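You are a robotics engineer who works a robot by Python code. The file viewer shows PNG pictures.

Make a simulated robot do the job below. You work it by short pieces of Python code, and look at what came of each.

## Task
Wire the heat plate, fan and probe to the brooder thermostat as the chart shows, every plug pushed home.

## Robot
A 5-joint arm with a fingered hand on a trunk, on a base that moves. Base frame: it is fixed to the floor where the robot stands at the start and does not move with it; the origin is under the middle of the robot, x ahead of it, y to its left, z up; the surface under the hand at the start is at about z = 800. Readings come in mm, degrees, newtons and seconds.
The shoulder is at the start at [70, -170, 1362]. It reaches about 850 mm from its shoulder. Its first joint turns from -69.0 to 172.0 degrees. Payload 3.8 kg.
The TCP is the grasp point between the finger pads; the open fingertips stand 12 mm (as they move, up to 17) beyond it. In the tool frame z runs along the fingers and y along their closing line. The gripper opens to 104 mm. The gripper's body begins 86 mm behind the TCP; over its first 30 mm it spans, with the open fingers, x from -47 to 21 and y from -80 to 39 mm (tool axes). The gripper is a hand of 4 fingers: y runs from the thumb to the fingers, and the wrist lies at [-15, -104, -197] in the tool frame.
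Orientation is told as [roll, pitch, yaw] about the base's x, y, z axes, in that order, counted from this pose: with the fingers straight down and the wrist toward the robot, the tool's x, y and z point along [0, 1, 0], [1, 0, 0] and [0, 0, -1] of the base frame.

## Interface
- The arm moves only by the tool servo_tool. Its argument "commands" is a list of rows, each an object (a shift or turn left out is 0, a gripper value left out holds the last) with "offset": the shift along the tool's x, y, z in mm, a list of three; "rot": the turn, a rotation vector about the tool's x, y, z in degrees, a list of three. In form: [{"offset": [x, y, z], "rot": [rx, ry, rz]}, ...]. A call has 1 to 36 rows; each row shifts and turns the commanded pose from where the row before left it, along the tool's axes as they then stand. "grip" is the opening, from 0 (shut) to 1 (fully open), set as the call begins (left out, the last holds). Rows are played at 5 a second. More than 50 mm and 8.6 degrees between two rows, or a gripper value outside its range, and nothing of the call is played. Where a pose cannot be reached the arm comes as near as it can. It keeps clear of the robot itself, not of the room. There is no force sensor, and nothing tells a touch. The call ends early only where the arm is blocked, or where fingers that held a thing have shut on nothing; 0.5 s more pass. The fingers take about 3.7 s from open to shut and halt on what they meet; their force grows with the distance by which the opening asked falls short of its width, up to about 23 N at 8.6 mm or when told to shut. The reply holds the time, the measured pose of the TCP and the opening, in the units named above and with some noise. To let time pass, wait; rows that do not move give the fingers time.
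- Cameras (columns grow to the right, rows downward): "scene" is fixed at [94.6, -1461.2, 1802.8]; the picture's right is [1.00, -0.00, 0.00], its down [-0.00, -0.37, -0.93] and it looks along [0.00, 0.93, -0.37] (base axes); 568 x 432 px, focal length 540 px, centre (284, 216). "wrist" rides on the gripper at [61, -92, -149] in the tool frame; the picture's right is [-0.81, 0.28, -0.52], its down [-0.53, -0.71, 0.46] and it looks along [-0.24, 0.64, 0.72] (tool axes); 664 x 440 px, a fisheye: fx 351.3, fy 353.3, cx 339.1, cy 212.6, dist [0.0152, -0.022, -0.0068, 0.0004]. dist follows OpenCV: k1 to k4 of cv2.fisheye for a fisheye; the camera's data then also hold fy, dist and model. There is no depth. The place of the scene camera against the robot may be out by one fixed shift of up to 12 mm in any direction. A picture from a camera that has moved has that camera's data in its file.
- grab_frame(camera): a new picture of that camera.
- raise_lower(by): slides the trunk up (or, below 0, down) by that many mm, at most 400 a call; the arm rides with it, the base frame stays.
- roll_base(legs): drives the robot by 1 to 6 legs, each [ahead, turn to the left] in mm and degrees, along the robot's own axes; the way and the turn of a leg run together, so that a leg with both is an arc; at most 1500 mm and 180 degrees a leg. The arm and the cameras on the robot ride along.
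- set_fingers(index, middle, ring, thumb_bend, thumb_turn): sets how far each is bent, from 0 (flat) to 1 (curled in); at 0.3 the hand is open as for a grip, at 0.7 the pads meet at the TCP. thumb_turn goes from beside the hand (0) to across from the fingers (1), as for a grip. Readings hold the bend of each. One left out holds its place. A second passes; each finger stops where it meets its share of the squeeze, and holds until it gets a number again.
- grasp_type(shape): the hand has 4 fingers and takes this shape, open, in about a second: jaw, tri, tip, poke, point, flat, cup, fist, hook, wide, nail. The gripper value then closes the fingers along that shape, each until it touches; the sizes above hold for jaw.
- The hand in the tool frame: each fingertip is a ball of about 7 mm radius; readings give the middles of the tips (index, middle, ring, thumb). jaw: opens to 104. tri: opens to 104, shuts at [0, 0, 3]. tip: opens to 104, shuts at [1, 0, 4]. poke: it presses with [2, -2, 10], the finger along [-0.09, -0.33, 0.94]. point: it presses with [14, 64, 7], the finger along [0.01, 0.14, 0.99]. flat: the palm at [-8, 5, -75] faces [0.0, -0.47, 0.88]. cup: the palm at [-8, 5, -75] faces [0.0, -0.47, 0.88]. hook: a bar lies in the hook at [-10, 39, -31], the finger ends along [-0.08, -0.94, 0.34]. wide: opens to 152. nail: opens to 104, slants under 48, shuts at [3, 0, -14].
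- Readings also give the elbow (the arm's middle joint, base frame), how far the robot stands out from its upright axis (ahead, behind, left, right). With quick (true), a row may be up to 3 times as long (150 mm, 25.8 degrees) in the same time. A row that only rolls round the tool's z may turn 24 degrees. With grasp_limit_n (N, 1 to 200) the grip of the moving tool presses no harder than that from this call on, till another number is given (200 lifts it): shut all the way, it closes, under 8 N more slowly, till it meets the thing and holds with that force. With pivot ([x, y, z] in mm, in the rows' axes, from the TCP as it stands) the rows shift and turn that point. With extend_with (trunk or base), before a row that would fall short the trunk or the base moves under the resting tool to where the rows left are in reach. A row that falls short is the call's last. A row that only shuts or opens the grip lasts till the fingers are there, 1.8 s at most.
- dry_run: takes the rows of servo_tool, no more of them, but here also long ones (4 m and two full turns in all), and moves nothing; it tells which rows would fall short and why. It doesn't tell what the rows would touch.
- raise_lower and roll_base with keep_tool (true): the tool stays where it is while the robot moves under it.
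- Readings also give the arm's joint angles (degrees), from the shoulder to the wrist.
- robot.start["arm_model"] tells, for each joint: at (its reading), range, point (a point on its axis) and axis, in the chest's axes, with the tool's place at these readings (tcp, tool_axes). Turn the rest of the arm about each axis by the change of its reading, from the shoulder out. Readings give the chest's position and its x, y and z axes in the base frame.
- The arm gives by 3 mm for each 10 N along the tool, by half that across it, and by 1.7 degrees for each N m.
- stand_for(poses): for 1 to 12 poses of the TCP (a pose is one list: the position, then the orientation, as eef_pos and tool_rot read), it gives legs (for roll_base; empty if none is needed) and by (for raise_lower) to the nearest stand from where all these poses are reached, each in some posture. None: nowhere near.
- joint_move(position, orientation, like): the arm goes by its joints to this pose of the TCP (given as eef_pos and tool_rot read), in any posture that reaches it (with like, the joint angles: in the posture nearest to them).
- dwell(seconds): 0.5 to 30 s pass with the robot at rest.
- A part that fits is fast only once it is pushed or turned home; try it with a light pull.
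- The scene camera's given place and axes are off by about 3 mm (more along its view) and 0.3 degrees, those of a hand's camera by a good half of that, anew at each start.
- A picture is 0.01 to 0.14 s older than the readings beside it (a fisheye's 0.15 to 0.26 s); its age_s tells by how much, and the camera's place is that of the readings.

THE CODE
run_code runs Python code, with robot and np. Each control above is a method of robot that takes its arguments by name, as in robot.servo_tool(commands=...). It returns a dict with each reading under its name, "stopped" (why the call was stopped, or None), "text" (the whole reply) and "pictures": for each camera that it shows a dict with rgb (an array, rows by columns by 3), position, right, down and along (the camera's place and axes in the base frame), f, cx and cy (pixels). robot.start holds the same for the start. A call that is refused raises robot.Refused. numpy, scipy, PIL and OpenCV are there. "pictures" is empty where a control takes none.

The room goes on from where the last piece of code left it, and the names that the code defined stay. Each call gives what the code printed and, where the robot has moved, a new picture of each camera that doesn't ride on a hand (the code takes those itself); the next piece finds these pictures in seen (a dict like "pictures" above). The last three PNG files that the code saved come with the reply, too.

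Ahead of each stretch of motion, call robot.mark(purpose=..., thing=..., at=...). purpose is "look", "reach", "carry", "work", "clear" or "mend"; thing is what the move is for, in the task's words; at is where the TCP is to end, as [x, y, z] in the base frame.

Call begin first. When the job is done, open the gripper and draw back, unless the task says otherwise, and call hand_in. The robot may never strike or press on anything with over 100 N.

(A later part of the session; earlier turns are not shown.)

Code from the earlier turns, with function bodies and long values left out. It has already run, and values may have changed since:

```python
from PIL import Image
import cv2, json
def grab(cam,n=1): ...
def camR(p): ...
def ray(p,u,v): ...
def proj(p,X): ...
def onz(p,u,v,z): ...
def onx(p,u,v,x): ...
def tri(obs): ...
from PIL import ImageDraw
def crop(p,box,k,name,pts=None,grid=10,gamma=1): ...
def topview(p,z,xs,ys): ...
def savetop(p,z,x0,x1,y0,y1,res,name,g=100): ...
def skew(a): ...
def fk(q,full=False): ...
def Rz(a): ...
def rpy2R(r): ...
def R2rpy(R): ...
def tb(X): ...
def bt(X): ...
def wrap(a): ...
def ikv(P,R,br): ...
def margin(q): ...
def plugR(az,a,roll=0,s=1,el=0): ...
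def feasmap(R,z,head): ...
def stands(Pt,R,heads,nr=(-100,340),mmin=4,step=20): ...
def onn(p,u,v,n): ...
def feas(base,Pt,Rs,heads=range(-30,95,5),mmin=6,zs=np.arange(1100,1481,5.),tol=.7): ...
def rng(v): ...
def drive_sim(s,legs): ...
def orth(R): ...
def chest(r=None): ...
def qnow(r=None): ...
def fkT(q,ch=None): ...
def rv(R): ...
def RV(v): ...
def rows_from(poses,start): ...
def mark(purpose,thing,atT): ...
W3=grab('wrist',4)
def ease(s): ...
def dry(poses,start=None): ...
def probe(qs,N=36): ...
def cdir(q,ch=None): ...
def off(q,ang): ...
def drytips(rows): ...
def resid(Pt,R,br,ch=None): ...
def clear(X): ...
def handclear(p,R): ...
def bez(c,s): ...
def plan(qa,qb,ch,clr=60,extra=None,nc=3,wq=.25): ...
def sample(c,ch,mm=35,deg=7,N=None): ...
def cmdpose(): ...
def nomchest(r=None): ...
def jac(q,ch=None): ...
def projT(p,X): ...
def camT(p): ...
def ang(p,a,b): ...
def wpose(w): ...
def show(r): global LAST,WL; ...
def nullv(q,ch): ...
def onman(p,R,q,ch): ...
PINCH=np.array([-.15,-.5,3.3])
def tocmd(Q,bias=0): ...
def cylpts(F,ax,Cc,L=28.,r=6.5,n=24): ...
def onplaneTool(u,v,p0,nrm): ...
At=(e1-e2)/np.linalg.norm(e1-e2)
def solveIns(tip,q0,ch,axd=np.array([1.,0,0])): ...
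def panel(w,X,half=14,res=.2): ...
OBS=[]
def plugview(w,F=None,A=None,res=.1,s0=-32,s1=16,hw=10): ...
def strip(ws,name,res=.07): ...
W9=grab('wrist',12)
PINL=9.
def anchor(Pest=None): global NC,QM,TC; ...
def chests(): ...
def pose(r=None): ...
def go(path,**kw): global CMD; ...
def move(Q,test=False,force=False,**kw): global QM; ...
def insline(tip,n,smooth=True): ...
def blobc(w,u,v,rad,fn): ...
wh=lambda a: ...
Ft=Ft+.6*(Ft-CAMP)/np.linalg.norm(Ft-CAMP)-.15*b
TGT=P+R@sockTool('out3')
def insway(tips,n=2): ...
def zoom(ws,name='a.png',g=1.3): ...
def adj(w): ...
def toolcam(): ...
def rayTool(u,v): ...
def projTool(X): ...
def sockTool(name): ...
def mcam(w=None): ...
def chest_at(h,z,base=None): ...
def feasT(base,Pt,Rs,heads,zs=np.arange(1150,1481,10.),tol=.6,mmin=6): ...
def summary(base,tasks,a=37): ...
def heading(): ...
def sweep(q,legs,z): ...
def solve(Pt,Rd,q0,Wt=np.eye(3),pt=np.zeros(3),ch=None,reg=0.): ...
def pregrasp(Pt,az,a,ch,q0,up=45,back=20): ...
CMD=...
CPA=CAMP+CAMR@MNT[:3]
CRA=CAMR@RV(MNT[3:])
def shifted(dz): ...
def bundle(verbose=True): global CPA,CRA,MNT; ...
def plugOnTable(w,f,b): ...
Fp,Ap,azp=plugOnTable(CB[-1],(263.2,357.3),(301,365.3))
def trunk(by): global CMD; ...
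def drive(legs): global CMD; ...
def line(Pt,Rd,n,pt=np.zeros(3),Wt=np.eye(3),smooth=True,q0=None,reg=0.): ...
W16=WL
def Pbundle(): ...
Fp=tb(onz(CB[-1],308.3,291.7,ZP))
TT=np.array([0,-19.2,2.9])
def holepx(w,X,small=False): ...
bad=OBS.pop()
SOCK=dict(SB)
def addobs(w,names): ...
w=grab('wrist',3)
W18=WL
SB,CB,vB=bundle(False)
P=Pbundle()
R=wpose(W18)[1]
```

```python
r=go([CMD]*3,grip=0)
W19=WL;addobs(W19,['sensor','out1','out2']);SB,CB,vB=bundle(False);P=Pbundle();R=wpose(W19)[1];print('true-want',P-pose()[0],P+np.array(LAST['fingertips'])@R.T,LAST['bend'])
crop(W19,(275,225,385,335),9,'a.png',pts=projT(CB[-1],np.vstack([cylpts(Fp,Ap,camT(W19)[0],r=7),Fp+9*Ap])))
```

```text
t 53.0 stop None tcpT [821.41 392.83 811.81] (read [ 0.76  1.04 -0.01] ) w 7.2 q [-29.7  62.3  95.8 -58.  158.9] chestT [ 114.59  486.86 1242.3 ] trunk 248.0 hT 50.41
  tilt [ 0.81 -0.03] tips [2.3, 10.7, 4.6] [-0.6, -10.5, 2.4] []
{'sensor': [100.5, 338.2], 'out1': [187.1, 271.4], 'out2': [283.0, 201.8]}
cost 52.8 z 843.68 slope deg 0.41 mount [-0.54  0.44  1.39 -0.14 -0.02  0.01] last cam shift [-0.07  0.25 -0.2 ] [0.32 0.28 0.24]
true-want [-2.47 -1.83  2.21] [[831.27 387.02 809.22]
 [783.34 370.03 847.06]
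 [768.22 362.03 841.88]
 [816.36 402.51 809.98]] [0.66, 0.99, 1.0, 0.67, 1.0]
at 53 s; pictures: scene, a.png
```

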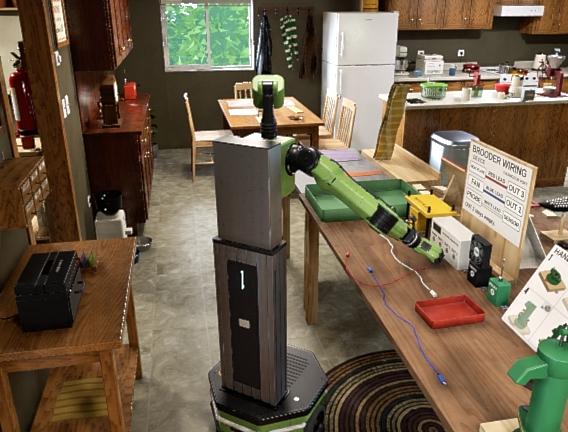

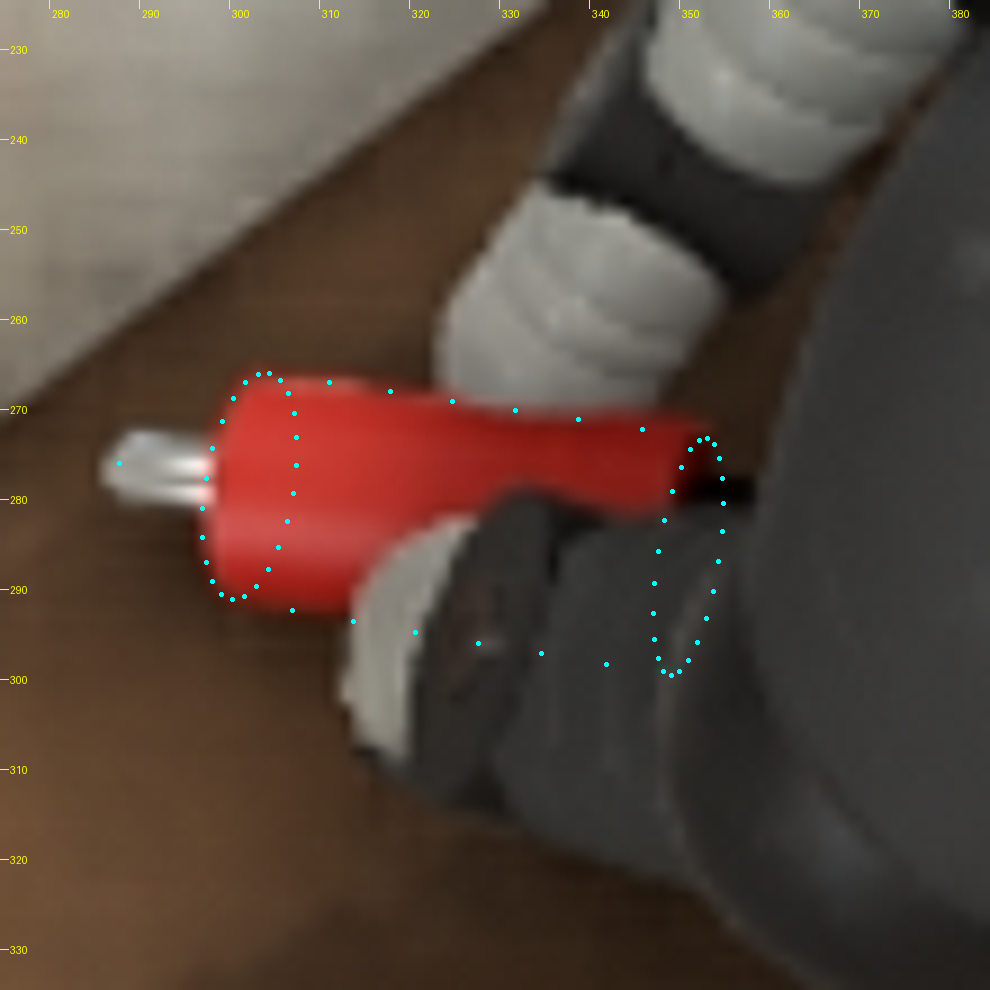

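```python
RP=6.9;ZP=SB['out3'][2]-37.15
def plugview(w,F=None,A=None,res=.1,s0=-32,s1=16,hw=10):
    F=Ft if F is None else F;A=At if A is None else A
    b=np.cross(A,F-CPA);b/=np.linalg.norm(b);s=np.arange(s1,s0,-res);v=np.arange(-hw,hw,res);S_,V_=np.meshgrid(s,v)
    uv=projTool(F+S_.reshape(-1,1)*A+V_.reshape(-1,1)*b).astype(np.float32).reshape(*S_.shape,2)
    return cv2.remap(w['rgb'],uv[...,0],uv[...,1],cv2.INTER_CUBIC),s,v,b
def toTool(cam,X): return CPA+CRA@(camR(cam).T@(bt(X)-cam['position']))
def inhand(cam,f,e1,e2):
    global Ft,At
    F=tb(onz(cam,*f,ZP));d=F-camT(cam)[0];a=tb(onz(cam,*e1,ZP))-tb(onz(cam,*e2,ZP));a/=np.linalg.norm(a)
    Ft=toTool(cam,F);At=toTool(cam,F+a)-Ft;print('Ft',Ft,'At',At*100,'az',np.degrees(np.arctan2(a[1],a[0])).round(1),'nearest to pinch',Ft+At*((PINCH-Ft)@At),'front ahead',((Ft-PINCH)@At).round(1))
def strip(ws,name,res=.05,s0=-31,s1=15,hw=11):
    ims=[]
    for w in ws:
        im,s,v,b=plugview(w,res=res,s0=s0,s1=s1,hw=hw);im=Image.fromarray(np.clip(im*1.2,0,255).astype(np.uint8));d=ImageDraw.Draw(im);nrm=np.cross(At,b)
        for X in np.vstack([cylpts(Ft,At,CPA,r=RP),cylpts(Ft+PINL*At,At,CPA,L=PINL,r=PINR,n=10)[:10]]):
            Y=CPA+(X-CPA)*((Ft-CPA)@nrm)/((X-CPA)@nrm)-Ft;x=(s1-Y@At)/res;y=(Y@b+hw)/res;d.ellipse([x-1,y-1,x+1,y+1],fill=(0,255,255))
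        ims.append(np.array(im))
    if len(ims)%2 and len(ims)>1: ims.append(ims[0]*0)
    Image.fromarray(np.vstack([np.hstack(ims[i:i+2]) for i in range(0,len(ims),2)])).save(name)
PINL=9.5;PINR=2.6
inhand(CB[-1],(302.4,278.9),(305,266),(350,270.8))
strip([W19],'a.png',res=.035)
AXD=Rz(-.41)[:,0]
for d in (40,0,-10):
    q,ro,cst=solveIns(SB['out3']-[d,0,0],[-8,54,85,-95,152],TC);print(q,ro,cst,handclear(*fkT(q,TC)),nullv(q,TC))
```

```text
Ft [11.68 -0.7  17.65] At [73.53 -4.3  67.64] az 36.6 nearest to pinch [-1.86  0.09  5.19] front ahead 18.4
[ -18.34   55.25  100.27 -101.14  165.09] -4.3478775487190395 1.12568290731077e-22 [ 34.53  72.96  33.62  76.91 113.61 129.82  76.77] [-0.02 -0.11  0.11  0.79  0.6   0.15]
[-11.9   54.67  91.77 -95.62 160.49] -3.110207993324145 1.0167346175418835e-22 [ 15.28  49.64  33.07  54.94  81.85 132.05  73.45] [-0.03 -0.11  0.1   0.81  0.55  0.21]
[-10.18  54.48  89.51 -94.12 159.33] -2.662008568656164 1.0167164318303812e-22 [  5.28  39.64  32.87  44.94  75.02 122.81  63.45] [-0.04 -0.11  0.1   0.81  0.54  0.23]
at 53 s; pictures: a.png
```

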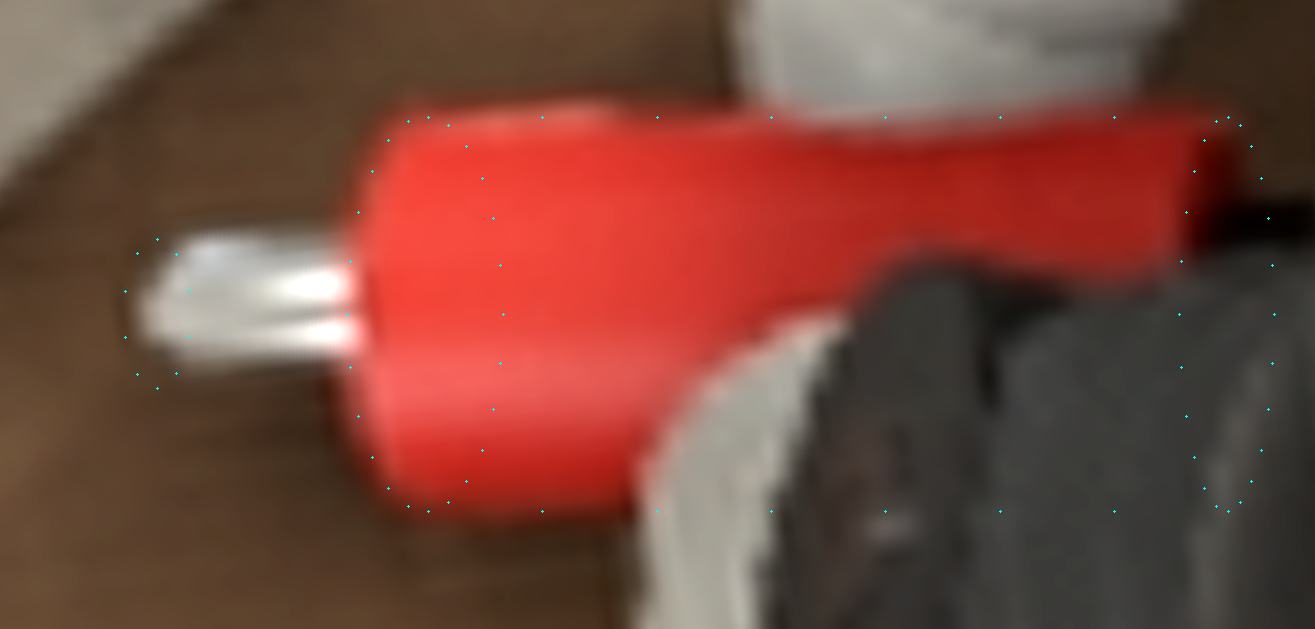

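```python
def move(Q,test=False,force=False,settle=2,**kw):
    global QM
    want=fkT(Q[-1],TC);path=tocmd(Q);w,t=dry(path,CMD)
    if w or test: print('DRY:',t.split('\n')[0])
    if test or (w and not force): return False
    r=go(path+[path[-1]]*min(settle,36-len(path)),**kw);QM=np.array(Q[-1]);P,R=wpose(WL)
    print('  minus want: cam',P-want[0],'eef',tb(r['eef_pos'])-want[0],'fk',fkT(qnow(),TC)[0]-want[0],'rot',rv(R@want[1].T),'dq',qnow()-QM);return r['stopped'] is None
def curve(qe,ctrl,n):
    """pinch point along a Bezier through ctrl, joints blended to qe"""
    P,R=pose();pe,Re=fkT(qe,TC);c=[P+R@PINCH,*[np.array(x,float) for x in ctrl],pe+Re@PINCH];Q=[]
    for i in range(1,n+1):
        s=(ease(i/n)*2+i/n)/3;qi=QM+(qe-QM)*ease(s);Q.append(solve(bez(c,s)[0],fkT(qi,TC)[1],qi,pt=PINCH,ch=TC,reg=.3)[0])
    return Q
mark('carry','red lead to OUT 3',SB['out3']-[30,0,0])
qe=solveIns(SB['out3']-22*AXD,[-15,55,96,-98,163],TC)[0];P,R=pose()
Q=curve(qe,[P+[-6,-3,42]],11);print(np.array([[*fkT(q,TC)[0],*q] for q in Q]).round(0))
move(Q)
W20=grab('wrist',8);crop(W20,(0,0,664,440),2,'a.png',grid=50);strip([W19,W20],'b.png',res=.065)
```

```text
[[823. 394. 813. -29.  62.  96. -59. 159.]
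 [822. 393. 819. -30.  63.  97. -61. 160.]
 [820. 391. 826. -29.  63.  99. -66. 161.]
 [818. 387. 833. -27.  61. 100. -72. 161.]
 [816. 381. 839. -24.  59. 101. -79. 160.]
 [814. 373. 844. -20.  57. 100. -86. 160.]
 [811. 364. 847. -17.  56.  99. -92. 160.]
 [809. 355. 849. -15.  55.  98. -96. 161.]
 [807. 346. 849. -14.  54.  97. -98. 162.]
 [806. 338. 849. -15.  55.  97. -99. 162.]
 [805. 332. 849. -15.  55.  97. -99. 163.]]
  offset model [-0.06  0.02 -0.11 -0.   -0.01  0.  ] rest [ 1.75 -0.99  2.15  0.12 -0.05 -0.03]
t 55.7 stop None tcpT [804.69 334.64 849.31] (read [ 1.13 -0.63 -0.11] ) w 7.8 q [-15.3  55.   96.3 -98.4 162.9] chestT [ 112.39  485.05 1242.1 ] trunk 248.0 hT 50.41
  tilt [ 0.79 -0.01] tips [0.8, 10.7, 4.2] [-0.2, -11.5, 3.3] []
  minus want: cam [-0.    2.23  0.58] eef [1.13 1.6  0.47] fk [ 1.62  0.71 -0.08] rot [ 0.19 -0.07  0.19] dq [ 0.2  -0.02 -0.24  0.36 -0.11]
at 56 s; pictures: scene, a.png, b.png
```

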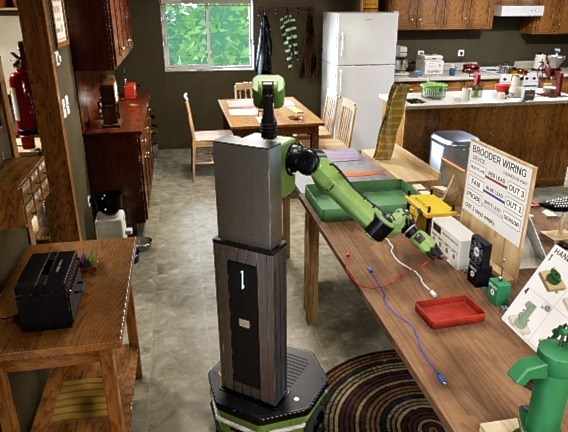

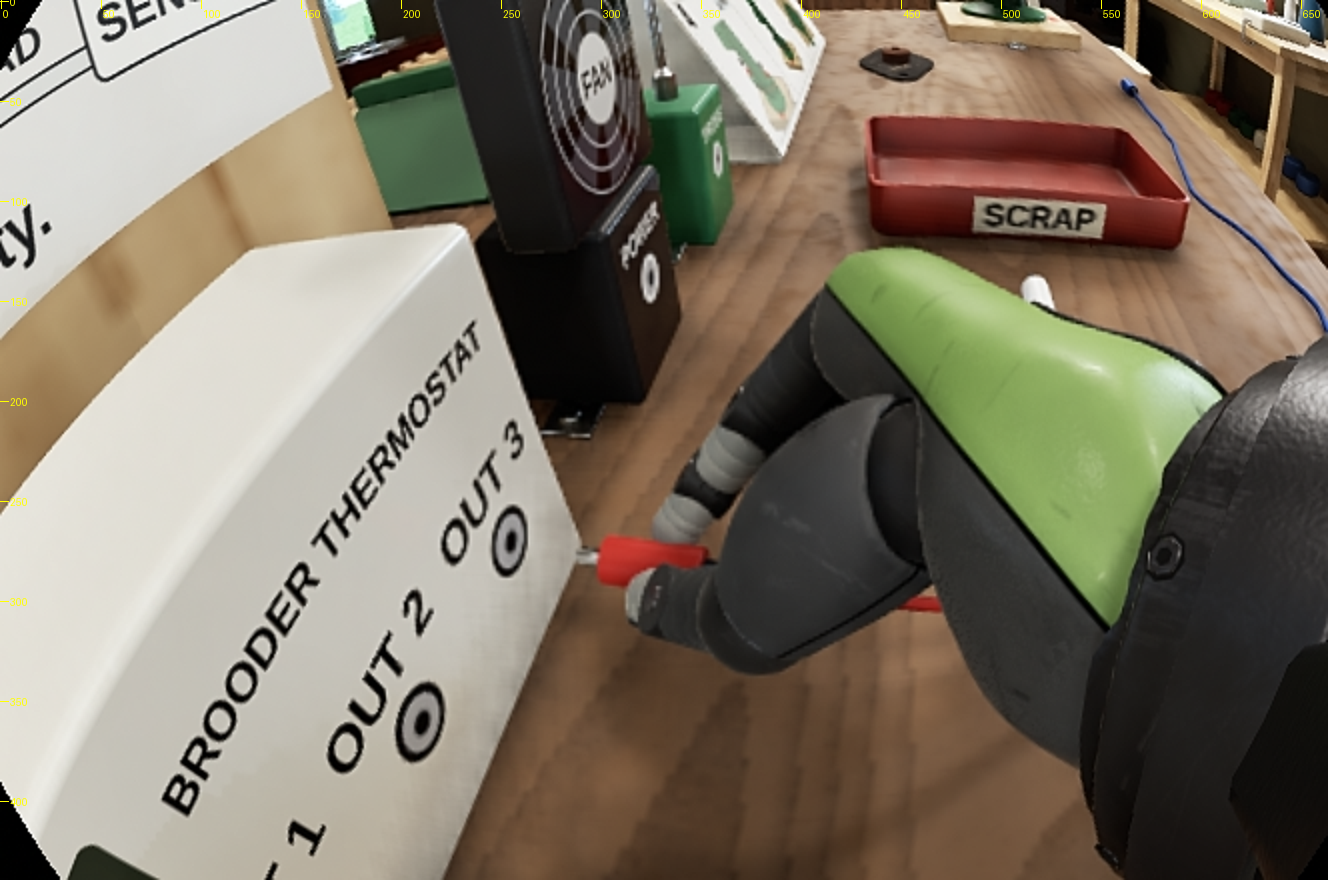

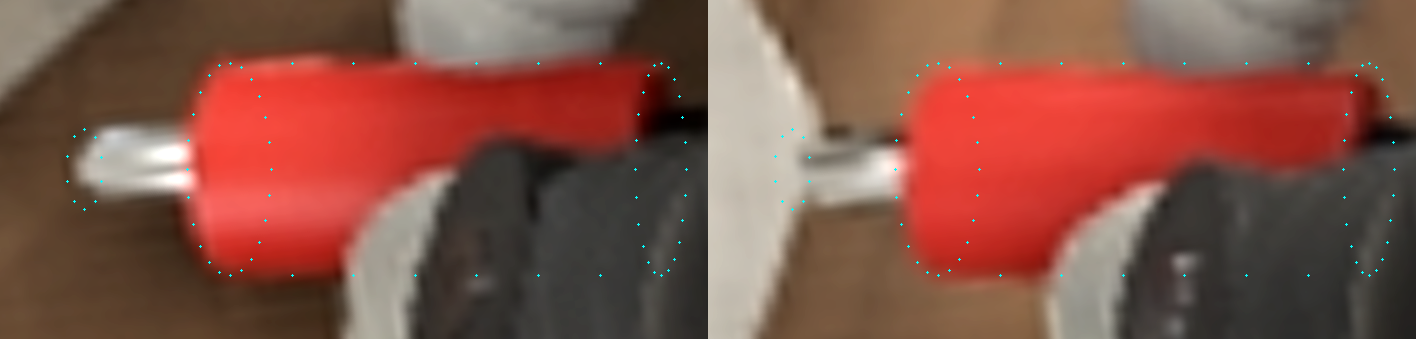

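```python
def edges(w,gam=1.,chroma=True,F=None,A=None,plot=None):
    F=Ft if F is None else F;A=At if A is None else A
    im,s,v,b=plugview(w,F,A,res=.1,s0=-31,s1=10,hw=11);f=255*(im/255.)**gam
    if chroma: f=f-(f@[.299,.587,.114])[...,None]
    def cross(prof,x,xi,xo):
        fi=prof[abs(x-xi)<.35].mean(0);fo=prof[abs(x-xo)<.35].mean(0);a=(prof-fo)@(fi-fo)/((fi-fo)@(fi-fo));m=(x>=min(xi,xo))&(x<=max(xi,xo))
        return xi+np.clip(a[m],0,1).mean()*(xo-xi)
    def side(s0,s1,sg):
        pr=f[:,(s>s0)&(s<s1)].mean(1);e=sg*RP
        for i in range(3): e=cross(pr,v,e-sg*1.2,e+sg*1.2)
        return e
    t1,b1,t2=side(-8,-3,-1),side(-6,-2.5,1),side(-26.5,-25,-1);vc=(t1+b1)/2;r=(b1-t1)/2
    vs=np.arange(-5.8,5.81,.2);se=[]
    th=np.arcsin(A@(F-CPA)/np.linalg.norm(F-CPA))
    for x in vs:
        pr=f[np.argmin(abs(v-vc-x))];e=RP*np.sin(th)*np.sqrt(1-(x/RP)**2)
        for i in range(3): e=cross(pr,s,e-1.5,e+1.5)
        se.append(e)
    M=np.c_[np.ones(len(vs)),vs,np.sqrt(1-(vs/RP)**2)];c=np.linalg.lstsq(M,np.array(se),rcond=None)[0]
    print(f'vc {vc:.2f} r {r:.2f} rear top-front top {t2-t1:.2f} | s0 {c[0]:.2f} slope {np.degrees(c[1]):.1f} angle {np.degrees(np.arcsin(np.clip(c[2]/RP,-1,1))):.1f} model {np.degrees(th):.1f} apex {c[0]+c[2]-RP*np.sin(th):.2f} rms {np.std(se-M@c):.2f}')
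    return vc,t2-t1,c
for gam,ch_ in ((1,True),(1,False),(2.2,True)):
    for w in (W18,W19,W20): edges(w,gam,ch_)
    print()
S20=grab('scene',16);P,R=pose()
crop(S20,(430,243,465,270),36,'a.png');strip([W20],'b.png',res=.035)
```

```text
vc 0.68 r 6.91 rear top-front top 0.71 | s0 -0.45 slope 2.5 angle 20.3 model 21.5 apex -0.58 rms 0.11
vc -0.15 r 6.90 rear top-front top -0.03 | s0 0.37 slope 0.8 angle 20.6 model 21.5 apex 0.27 rms 0.10
vc 0.08 r 6.77 rear top-front top 0.30 | s0 -0.11 slope 1.4 angle 21.1 model 21.5 apex -0.16 rms 0.06

vc 0.57 r 6.88 rear top-front top 0.82 | s0 -0.35 slope 2.8 angle 18.9 model 21.5 apex -0.64 rms 0.18
vc -0.28 r 6.92 rear top-front top 0.07 | s0 0.40 slope 1.1 angle 20.2 model 21.5 apex 0.25 rms 0.13
vc 0.18 r 6.87 rear top-front top 0.38 | s0 -0.09 slope 1.1 angle 20.8 model 21.5 apex -0.17 rms 0.07

vc 0.53 r 6.64 rear top-front top 0.84 | s0 -1.54 slope 2.9 angle 31.4 model 21.5 apex -0.47 rms 0.14
vc -0.26 r 6.68 rear top-front top 0.00 | s0 -0.66 slope 1.3 angle 31.0 model 21.5 apex 0.36 rms 0.16
vc 0.07 r 6.55 rear top-front top 0.04 | s0 -0.26 slope 1.7 angle 22.5 model 21.5 apex -0.15 rms 0.16
at 56 s; pictures: a.png, b.png
```

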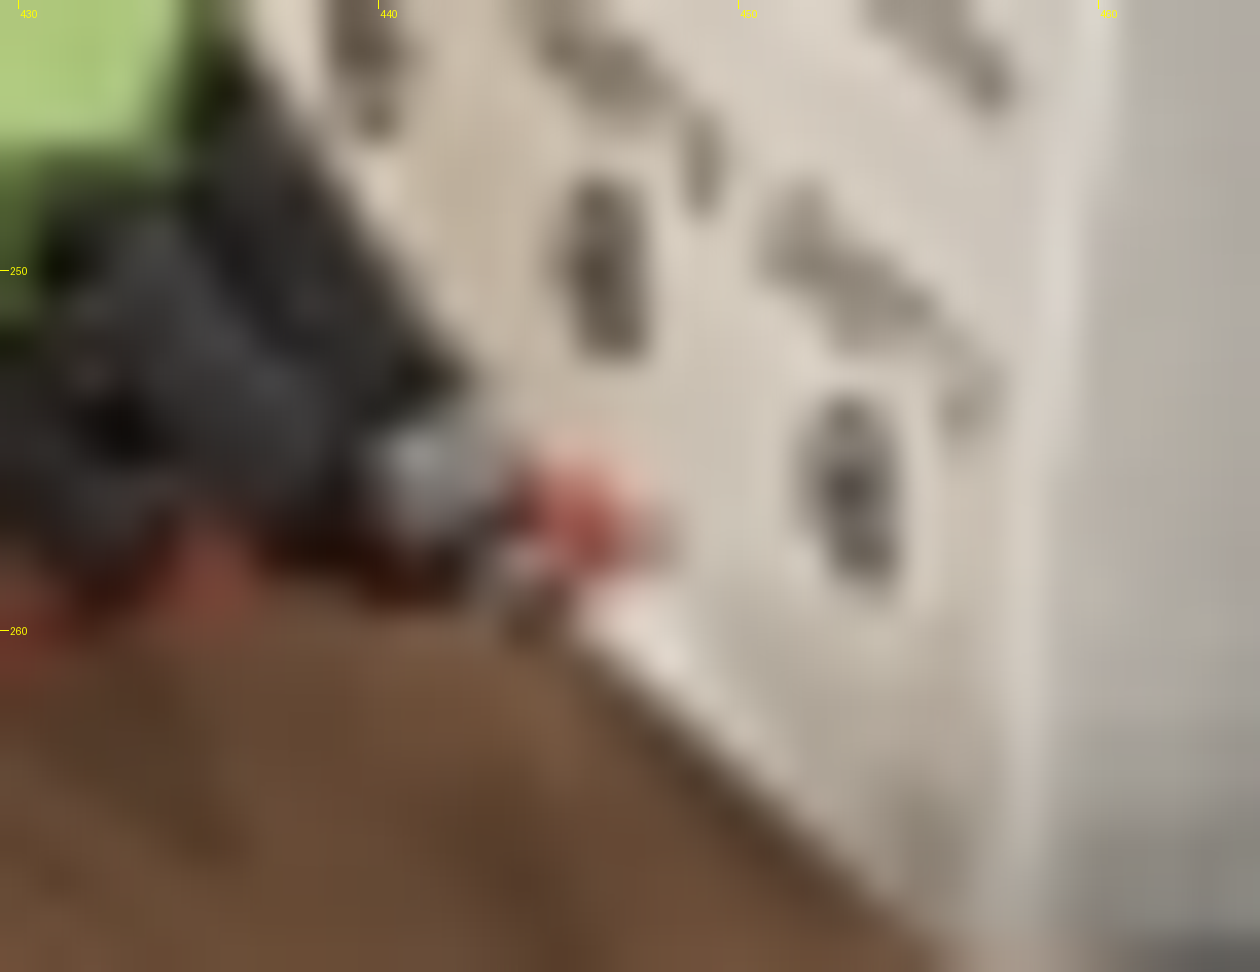

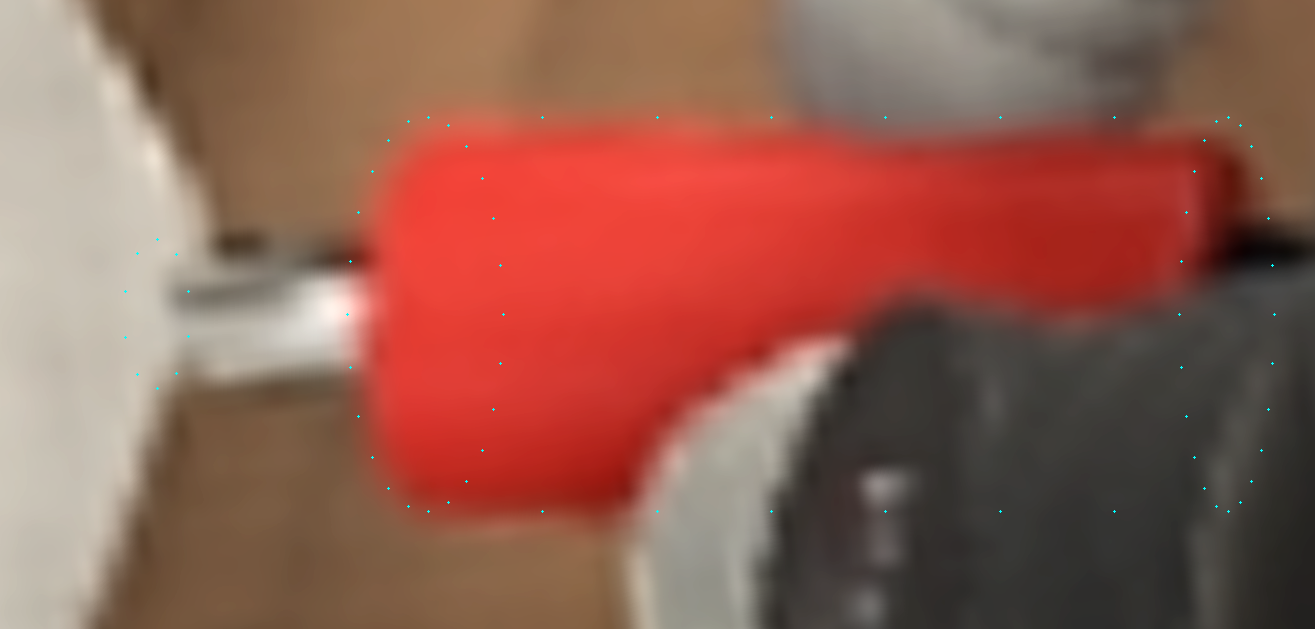

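```python
def refit(w,**kw):
    global Ft,At
    vc,dt,c=edges(w,**kw);b=plugview(w)[3];th=np.arcsin(At@(Ft-CPA)/np.linalg.norm(Ft-CPA));k=-dt/20.
    Ft=Ft+b*(vc+5*k)+At*(c[0]+c[2]-RP*np.sin(th));At=At+k*b;At/=np.linalg.norm(At)
refit(W20)
addobs(W20,['out2','out3','fan']);SB,CB,vB=bundle(False)
def aim(name):
    global TGT
    P,R=pose();st=sockTool(name);TGT=P+R@st;print('socket minus tip',wpose(OBS[-1][0])[1]@(st-Ft-PINL*At),'axis',np.degrees(wpose(OBS[-1][0])[1]@At-AXD))
aim('out3')
Rm=wpose(W20)[1];X=SB['out3']+Rm@(Ft-sockTool('out3'));o=np.array([453.2,256.3])-projT(S20,SB['out3'])
print(o,[projT(S20,X+Rm@At*s)+o for s in (-4,0,5)])
move(insline(TGT-1.0*AXD,5))
W21=grab('wrist',8);edges(W21)
def look(w,name,fn='a.png'):
    crop(w,(262,248,342,308),16,fn,pts=np.vstack([projTool(cylpts(Ft+PINL*At,At,CPA,L=PINL,r=PINR,n=10)[:10])]),grid=0)
look(W21,'out3');crop(W21,(262,248,342,308),16,'b.png',grid=5)
```

```text
vc 0.08 r 6.77 rear top-front top 0.30 | s0 -0.11 slope 1.4 angle 21.1 model 21.5 apex -0.16 rms 0.06
{'out2': [210.7, 361.0], 'out3': [255.1, 270.4], 'fan': [325.1, 138.5]}
cost 56.0 z 843.49 slope deg 0.43 mount [-0.75  0.53  1.65 -0.14 -0.    0.02] last cam shift [ 0.78 -0.98 -0.62] [0.37 0.42 0.28]
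socket minus tip [21.43 -1.28 -0.26] axis [-0.   -0.1   0.56]
[ 0.54 -0.31] [array([445.01, 256.88]), array([445.93, 256.79]), array([447.09, 256.67])]
  offset model [ 1.74  8.06 -7.37 -0.29 -0.21 -0.06] rest [ 1.03 -0.58  1.26  0.07 -0.03 -0.01]
t 57.2 stop None tcpT [826.01 331.44 849.34] (read [0.3  0.48 1.36] ) w 7.8 q [-12.   54.9  91.8 -95.8 159.8] chestT [ 112.51  485.13 1242.1 ] trunk 248.0 hT 50.4
  tilt [ 0.79 -0.01] tips [0.8, 10.7, 4.2] [-0.2, -11.5, 3.3] []
  minus want: cam [0.86 0.54 0.63] eef [1.16 1.02 1.99] fk [ 1.71 -0.04  1.22] rot [-0.   -0.04 -0.03] dq [ 0.2   0.1  -0.19  0.11 -0.12]
vc 0.16 r 6.71 rear top-front top -0.00 | s0 -0.27 slope 0.7 angle 25.4 model 21.4 apex 0.17 rms 0.05
at 57 s; pictures: scene, a.png, b.png
```

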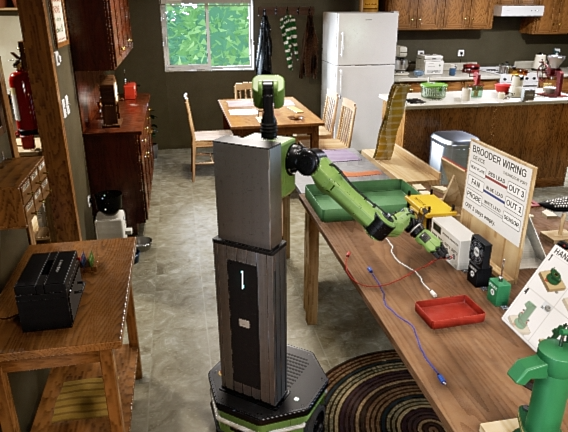

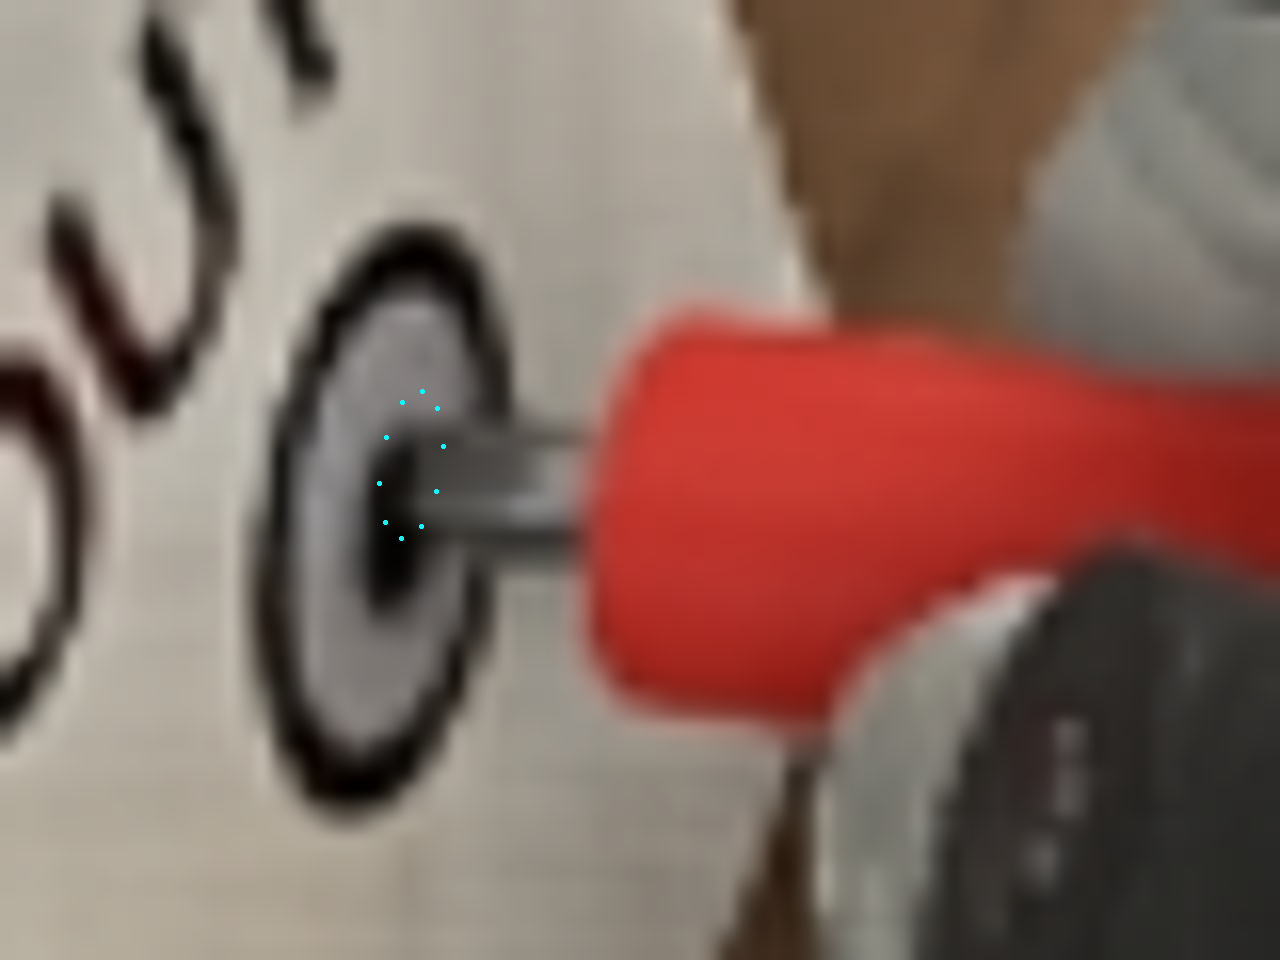

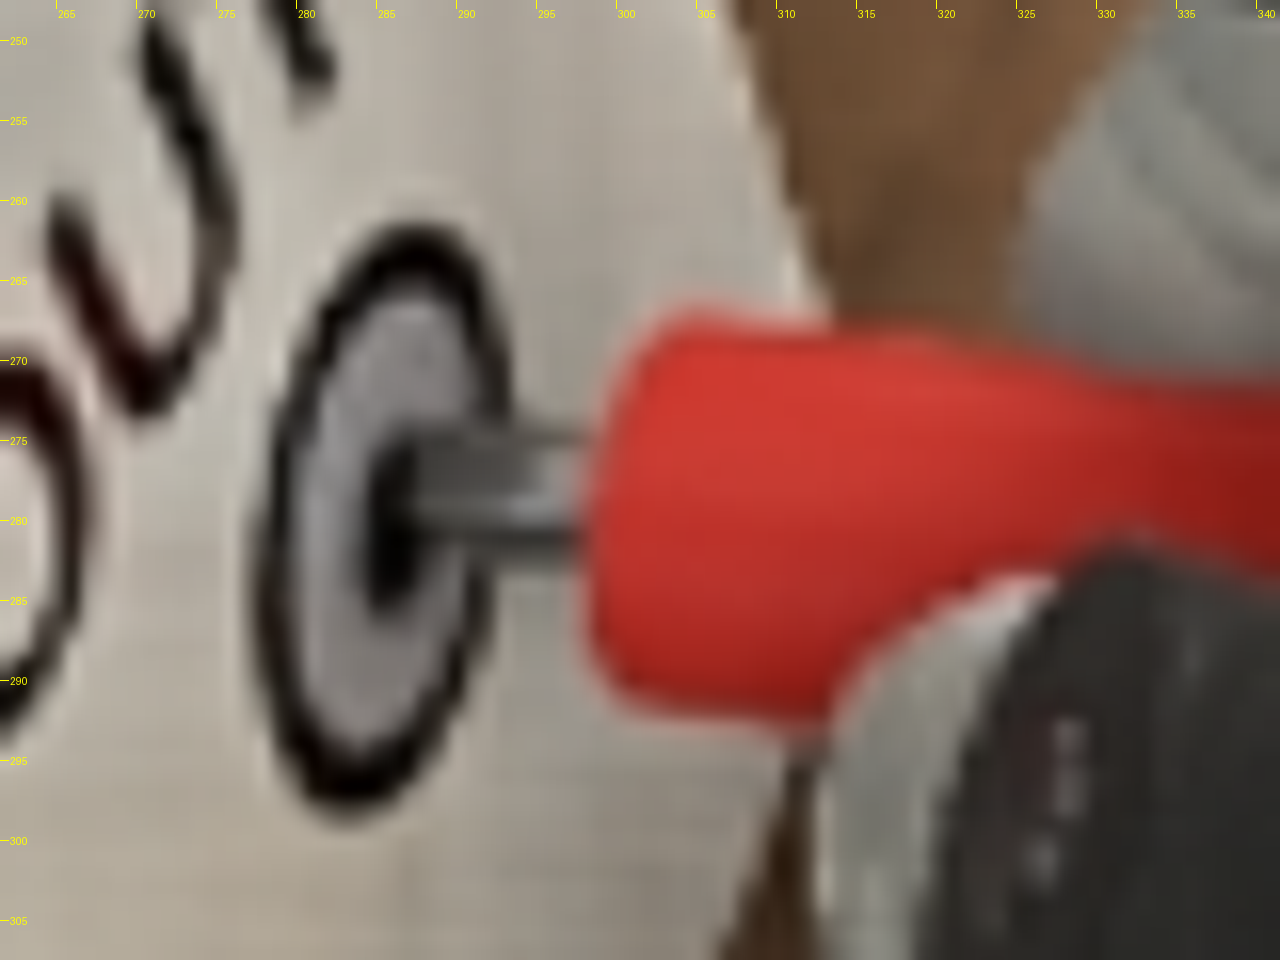

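```python
def ringpx(w,name,guess=None,dn=.55,mask=True):
    """hole's pixel from the outer ring, for when the pin hides the hole"""
    wa=adj(w);X=SOCK[name]+[dn,0,0]
    if guess is not None: X=onn(wa,*guess,X[0])
    im,T,Z=panel(wa,X,half=16,res=.2);g=cv2.GaussianBlur(im.mean(2).astype(np.float32),(0,0),1.5)
    from scipy.ndimage import map_coordinates
    th=np.linspace(0,2*np.pi,120,endpoint=False);hull=[cv2.convexHull(projTool(x).astype(np.float32)) for x in (cylpts(Ft,At,CPA,r=RP+1),cylpts(Ft+PINL*At,At,CPA,L=PINL,r=PINR+1.2))]
    def pts(c,r): return c[0]+r*np.cos(th),c[1]+r*np.sin(th)
    ok=np.ones(len(th),bool)
    if mask:
        for r_ in (8,11.5):
            t_,z_=pts([0,0],r_);uv=projT(wa,np.c_[np.full(len(th),X[0]),X[1]+t_,X[2]+z_]);ok&=np.array([all(cv2.pointPolygonTest(h,(float(u),float(v)),True)<-1.5 for h in hull) for u,v in uv])
    def samp(c,r): t_,z_=pts(c,r);return map_coordinates(g,[(16-z_)/.2,(16-t_)/.2],order=1)[ok].mean()
    sg=-1 if name in('fan','probe') else 1
    from scipy.optimize import minimize
    s=minimize(lambda c:sg*(samp(c,c[2]-1)-samp(c,c[2]+1)),[0,0,10.3],method='Nelder-Mead',options=dict(initial_simplex=[[0,0,10.3],[1,0,10.3],[0,1,10.3],[0,0,10.6]],xatol=.01))
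    return projT(wa,X+[-dn,*s.x[:2]]),s.x[2]
for w,n in ((W20,'out3'),(W20,'out2'),(W9,'out3'),(W16,'out2'),(W20,'fan'),(W3,'fan')): print(n,ringpx(w,n,mask=False),holepx(w,SOCK[n]))
addobs(W21,['out2','fan']);OBS[-1][1]['out3']=ringpx(W21,'out3',(285.3,280.2))[0];print(OBS[-1][1]);SB,CB,vB=bundle(False)
edges(W21,chroma=False)
b=plugview(W21)[3];Ft=Ft+.35*b
aim('out3');print('b',wpose(W21)[1]@b,'view',wpose(W21)[1]@(Ft-CPA)/np.linalg.norm(Ft-CPA))
S21=grab('scene',16);crop(S21,(438,246,465,266),40,'a.png')
```

```text
out3 (array([255.48, 270.34]), np.float64(10.624159660610985)) [255.14 270.37]
out2 (array([210.96, 361.09]), np.float64(10.707029651042408)) [210.74 361.04]
out3 (array([160.2 , 224.74]), np.float64(10.40507834749134)) [160.01 224.69]
out2 (array([298.99, 216.02]), np.float64(10.720948763942852)) [298.81 215.93]
fan (array([325.36, 138.57]), np.float64(10.901652294966961)) [325.07 138.47]
fan (array([292.47, 161.21]), np.float64(10.6585410901458)) [292.54 161.04]
{'out2': [244.8, 377.4], 'fan': [348.2, 141.6]}
{'out2': array([244.78, 377.37]), 'fan': array([348.15, 141.59]), 'out3': array([286.62, 280.21])}
cost 57.9 z 843.2 slope deg 0.44 mount [-0.93  0.6   1.94 -0.14  0.    0.03] last cam shift [ 0.56 -0.43  0.68] [0.33 0.37 0.26]
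vc 0.15 r 6.80 rear top-front top 0.07 | s0 -0.30 slope 1.3 angle 27.2 model 21.4 apex 0.34 rms 0.08
socket minus tip [ 0.52  1.12 -1.41] axis [-0.   -0.04  0.04]
b [ 0.01  0.82 -0.57] view [ 0.36 -0.53 -0.77]
at 57 s; pictures: a.png
```

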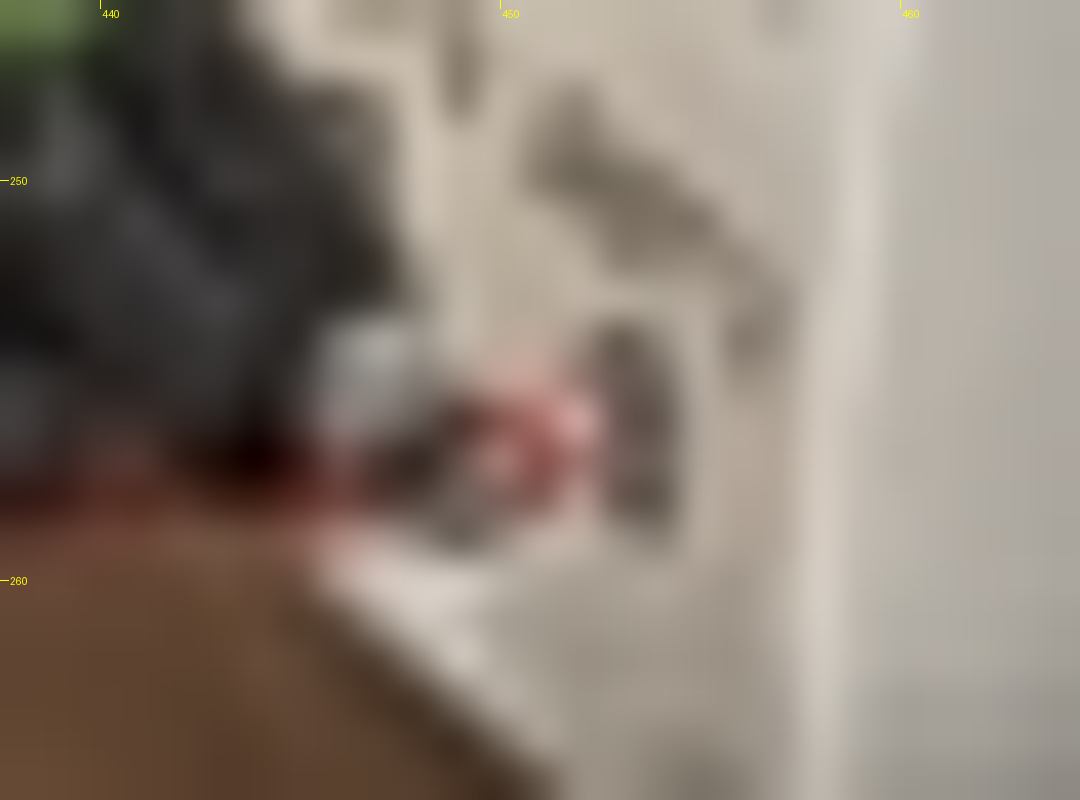

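```python
ringpx.__defaults__=(None,.42,True)
mark('work','push red plug into OUT 3',TGT-[18,0,0])
move(insway([(TGT-.5*AXD,2),(TGT+2*AXD,2)]))
def check(name,others,fn='a.png',n=8):
    global SB,CB,vB,WC
    WC=grab('wrist',n);edges(WC);addobs(WC,others);g=projT(adj(WC),SOCK[name]+[.42,0,0])
    if others: g=g+OBS[-1][1][others[0]]-projT(adj(WC),SOCK[others[0]])
    OBS[-1][1][name]=ringpx(WC,name,g)[0];SB,CB,vB=bundle(False)
    st=sockTool(name);d=st-Ft-PINL*At;b=plugview(WC)[3];print('socket minus tip',wpose(WC)[1]@d,'along b',(d@b).round(2))
    crop(WC,(268,248,362,312),13,fn,pts=[OBS[-1][1][name]],grid=5);return WC
W22=check('out3',['out2','fan'])
```

```text
offset model [ 2.63  8.31 -7.53 -0.31 -0.21 -0.08] rest [ 1.01 -0.57  1.24  0.07 -0.03 -0.01]
t 58.7 stop None tcpT [826.9  331.5  849.49] (read [ 1.84  0.85 -1.49] ) w 7.8 q [-11.7  54.8  91.4 -95.5 159.6] chestT [ 112.41  485.15 1242.1 ] trunk 248.0 hT 50.4
  tilt [ 0.79 -0.01] tips [0.8, 10.7, 4.2] [-0.2, -11.5, 3.3] []
  minus want: cam [-0.77 -0.47  2.19] eef [1.07 0.38 0.7 ] fk [ 0.68 -0.86  2.05] rot [-0.33  0.1  -0.03] dq [-0.05  0.25  0.09 -0.19 -0.11]
vc 0.04 r 6.81 rear top-front top -0.18 | s0 -0.54 slope 1.0 angle 26.3 model 21.4 apex 0.01 rms 0.06
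{'out2': [244.8, 375.5], 'fan': [348.5, 138.7]}
cost 63.0 z 843.39 slope deg 0.45 mount [-0.92  0.59  1.77 -0.14  0.02  0.03] last cam shift [ 0.08 -0.12 -1.2 ] [0.31 0.34 0.25]
socket minus tip [-0.1   0.72  0.52] along b 0.3
at 59 s; pictures: scene, a.png
```

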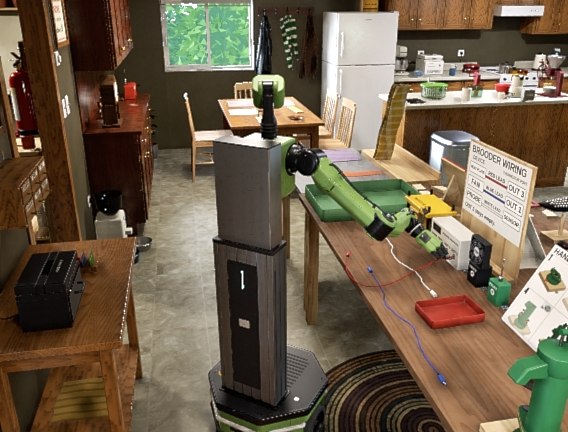

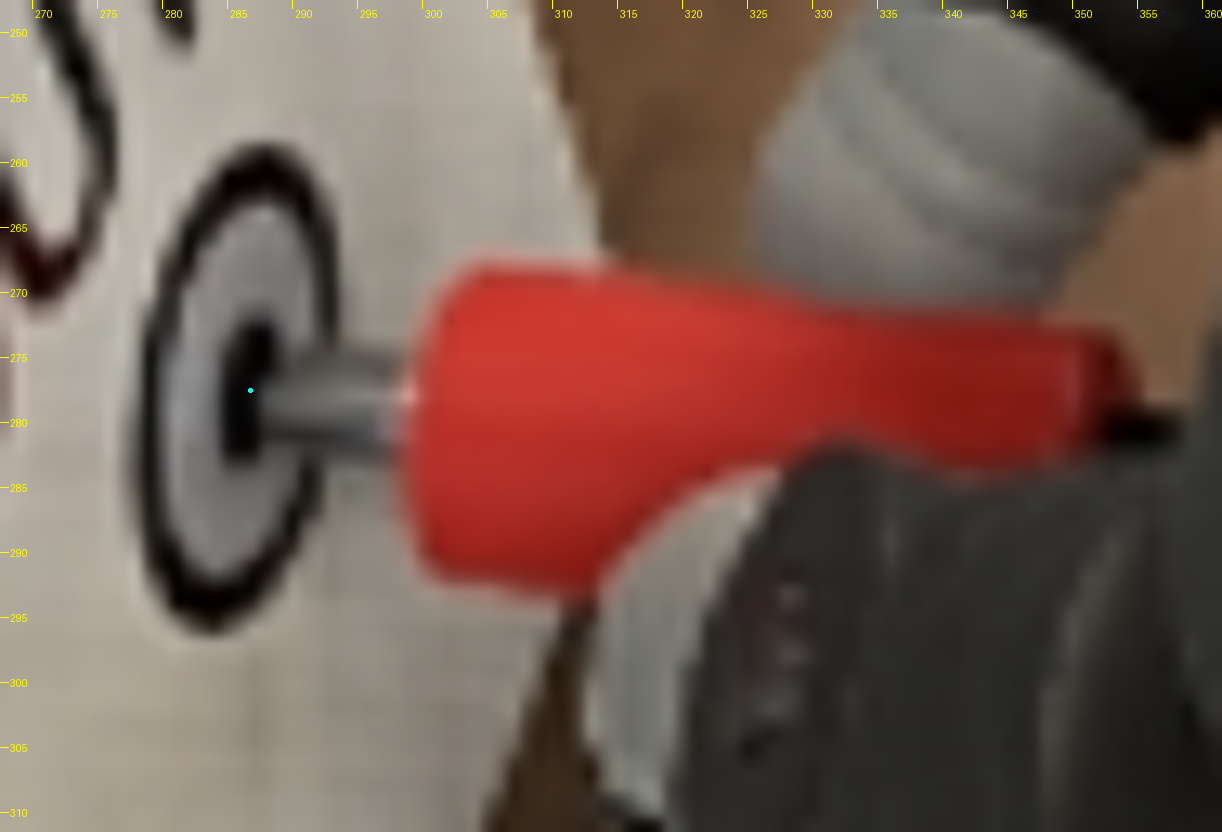

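```python
def tipnow():
    P,R=pose();return P+R@(Ft+PINL*At)
move(insway([(tipnow()+5*AXD+[0,.3,.2],3)]))
W23=check('out3',['out2','fan'])
```

```text
offset model [ 2.69  8.31 -7.52 -0.31 -0.21 -0.08] rest [ 1.01 -0.57  1.24  0.07 -0.03 -0.01]
t 60.2 stop None tcpT [830.47 331.11 848.76] (read [1.51 2.62 0.84] ) w 6.1 q [-10.8  54.6  90.3 -94.7 159.3] chestT [ 112.94  485.25 1240.4 ] trunk 248.0 hT 50.39
  tilt [ 0.83 -0.05] tips [0.8, 10.7, 4.2] [-2.1, -8.9, 2.0] []
  minus want: cam [-2.2  -1.1   1.26] eef [-0.69  1.53  2.1 ] fk [ 0.5  -0.37  1.4 ] rot [-0.11 -0.25 -0.12] dq [-0.04  0.15  0.08 -0.09  0.19]
vc 0.19 r 6.89 rear top-front top -0.75 | s0 -0.83 slope -1.5 angle 16.8 model 21.4 apex -1.34 rms 0.05
{'out2': [253.1, 378.7], 'fan': [352.9, 138.9]}
cost 63.6 z 843.37 slope deg 0.45 mount [-0.94  0.61  1.76 -0.14  0.02  0.03] last cam shift [0.47 0.19 0.32] [0.3  0.31 0.25]
socket minus tip [-4.03  0.86 -0.4 ] along b 0.89
at 60 s; pictures: scene, a.png
```

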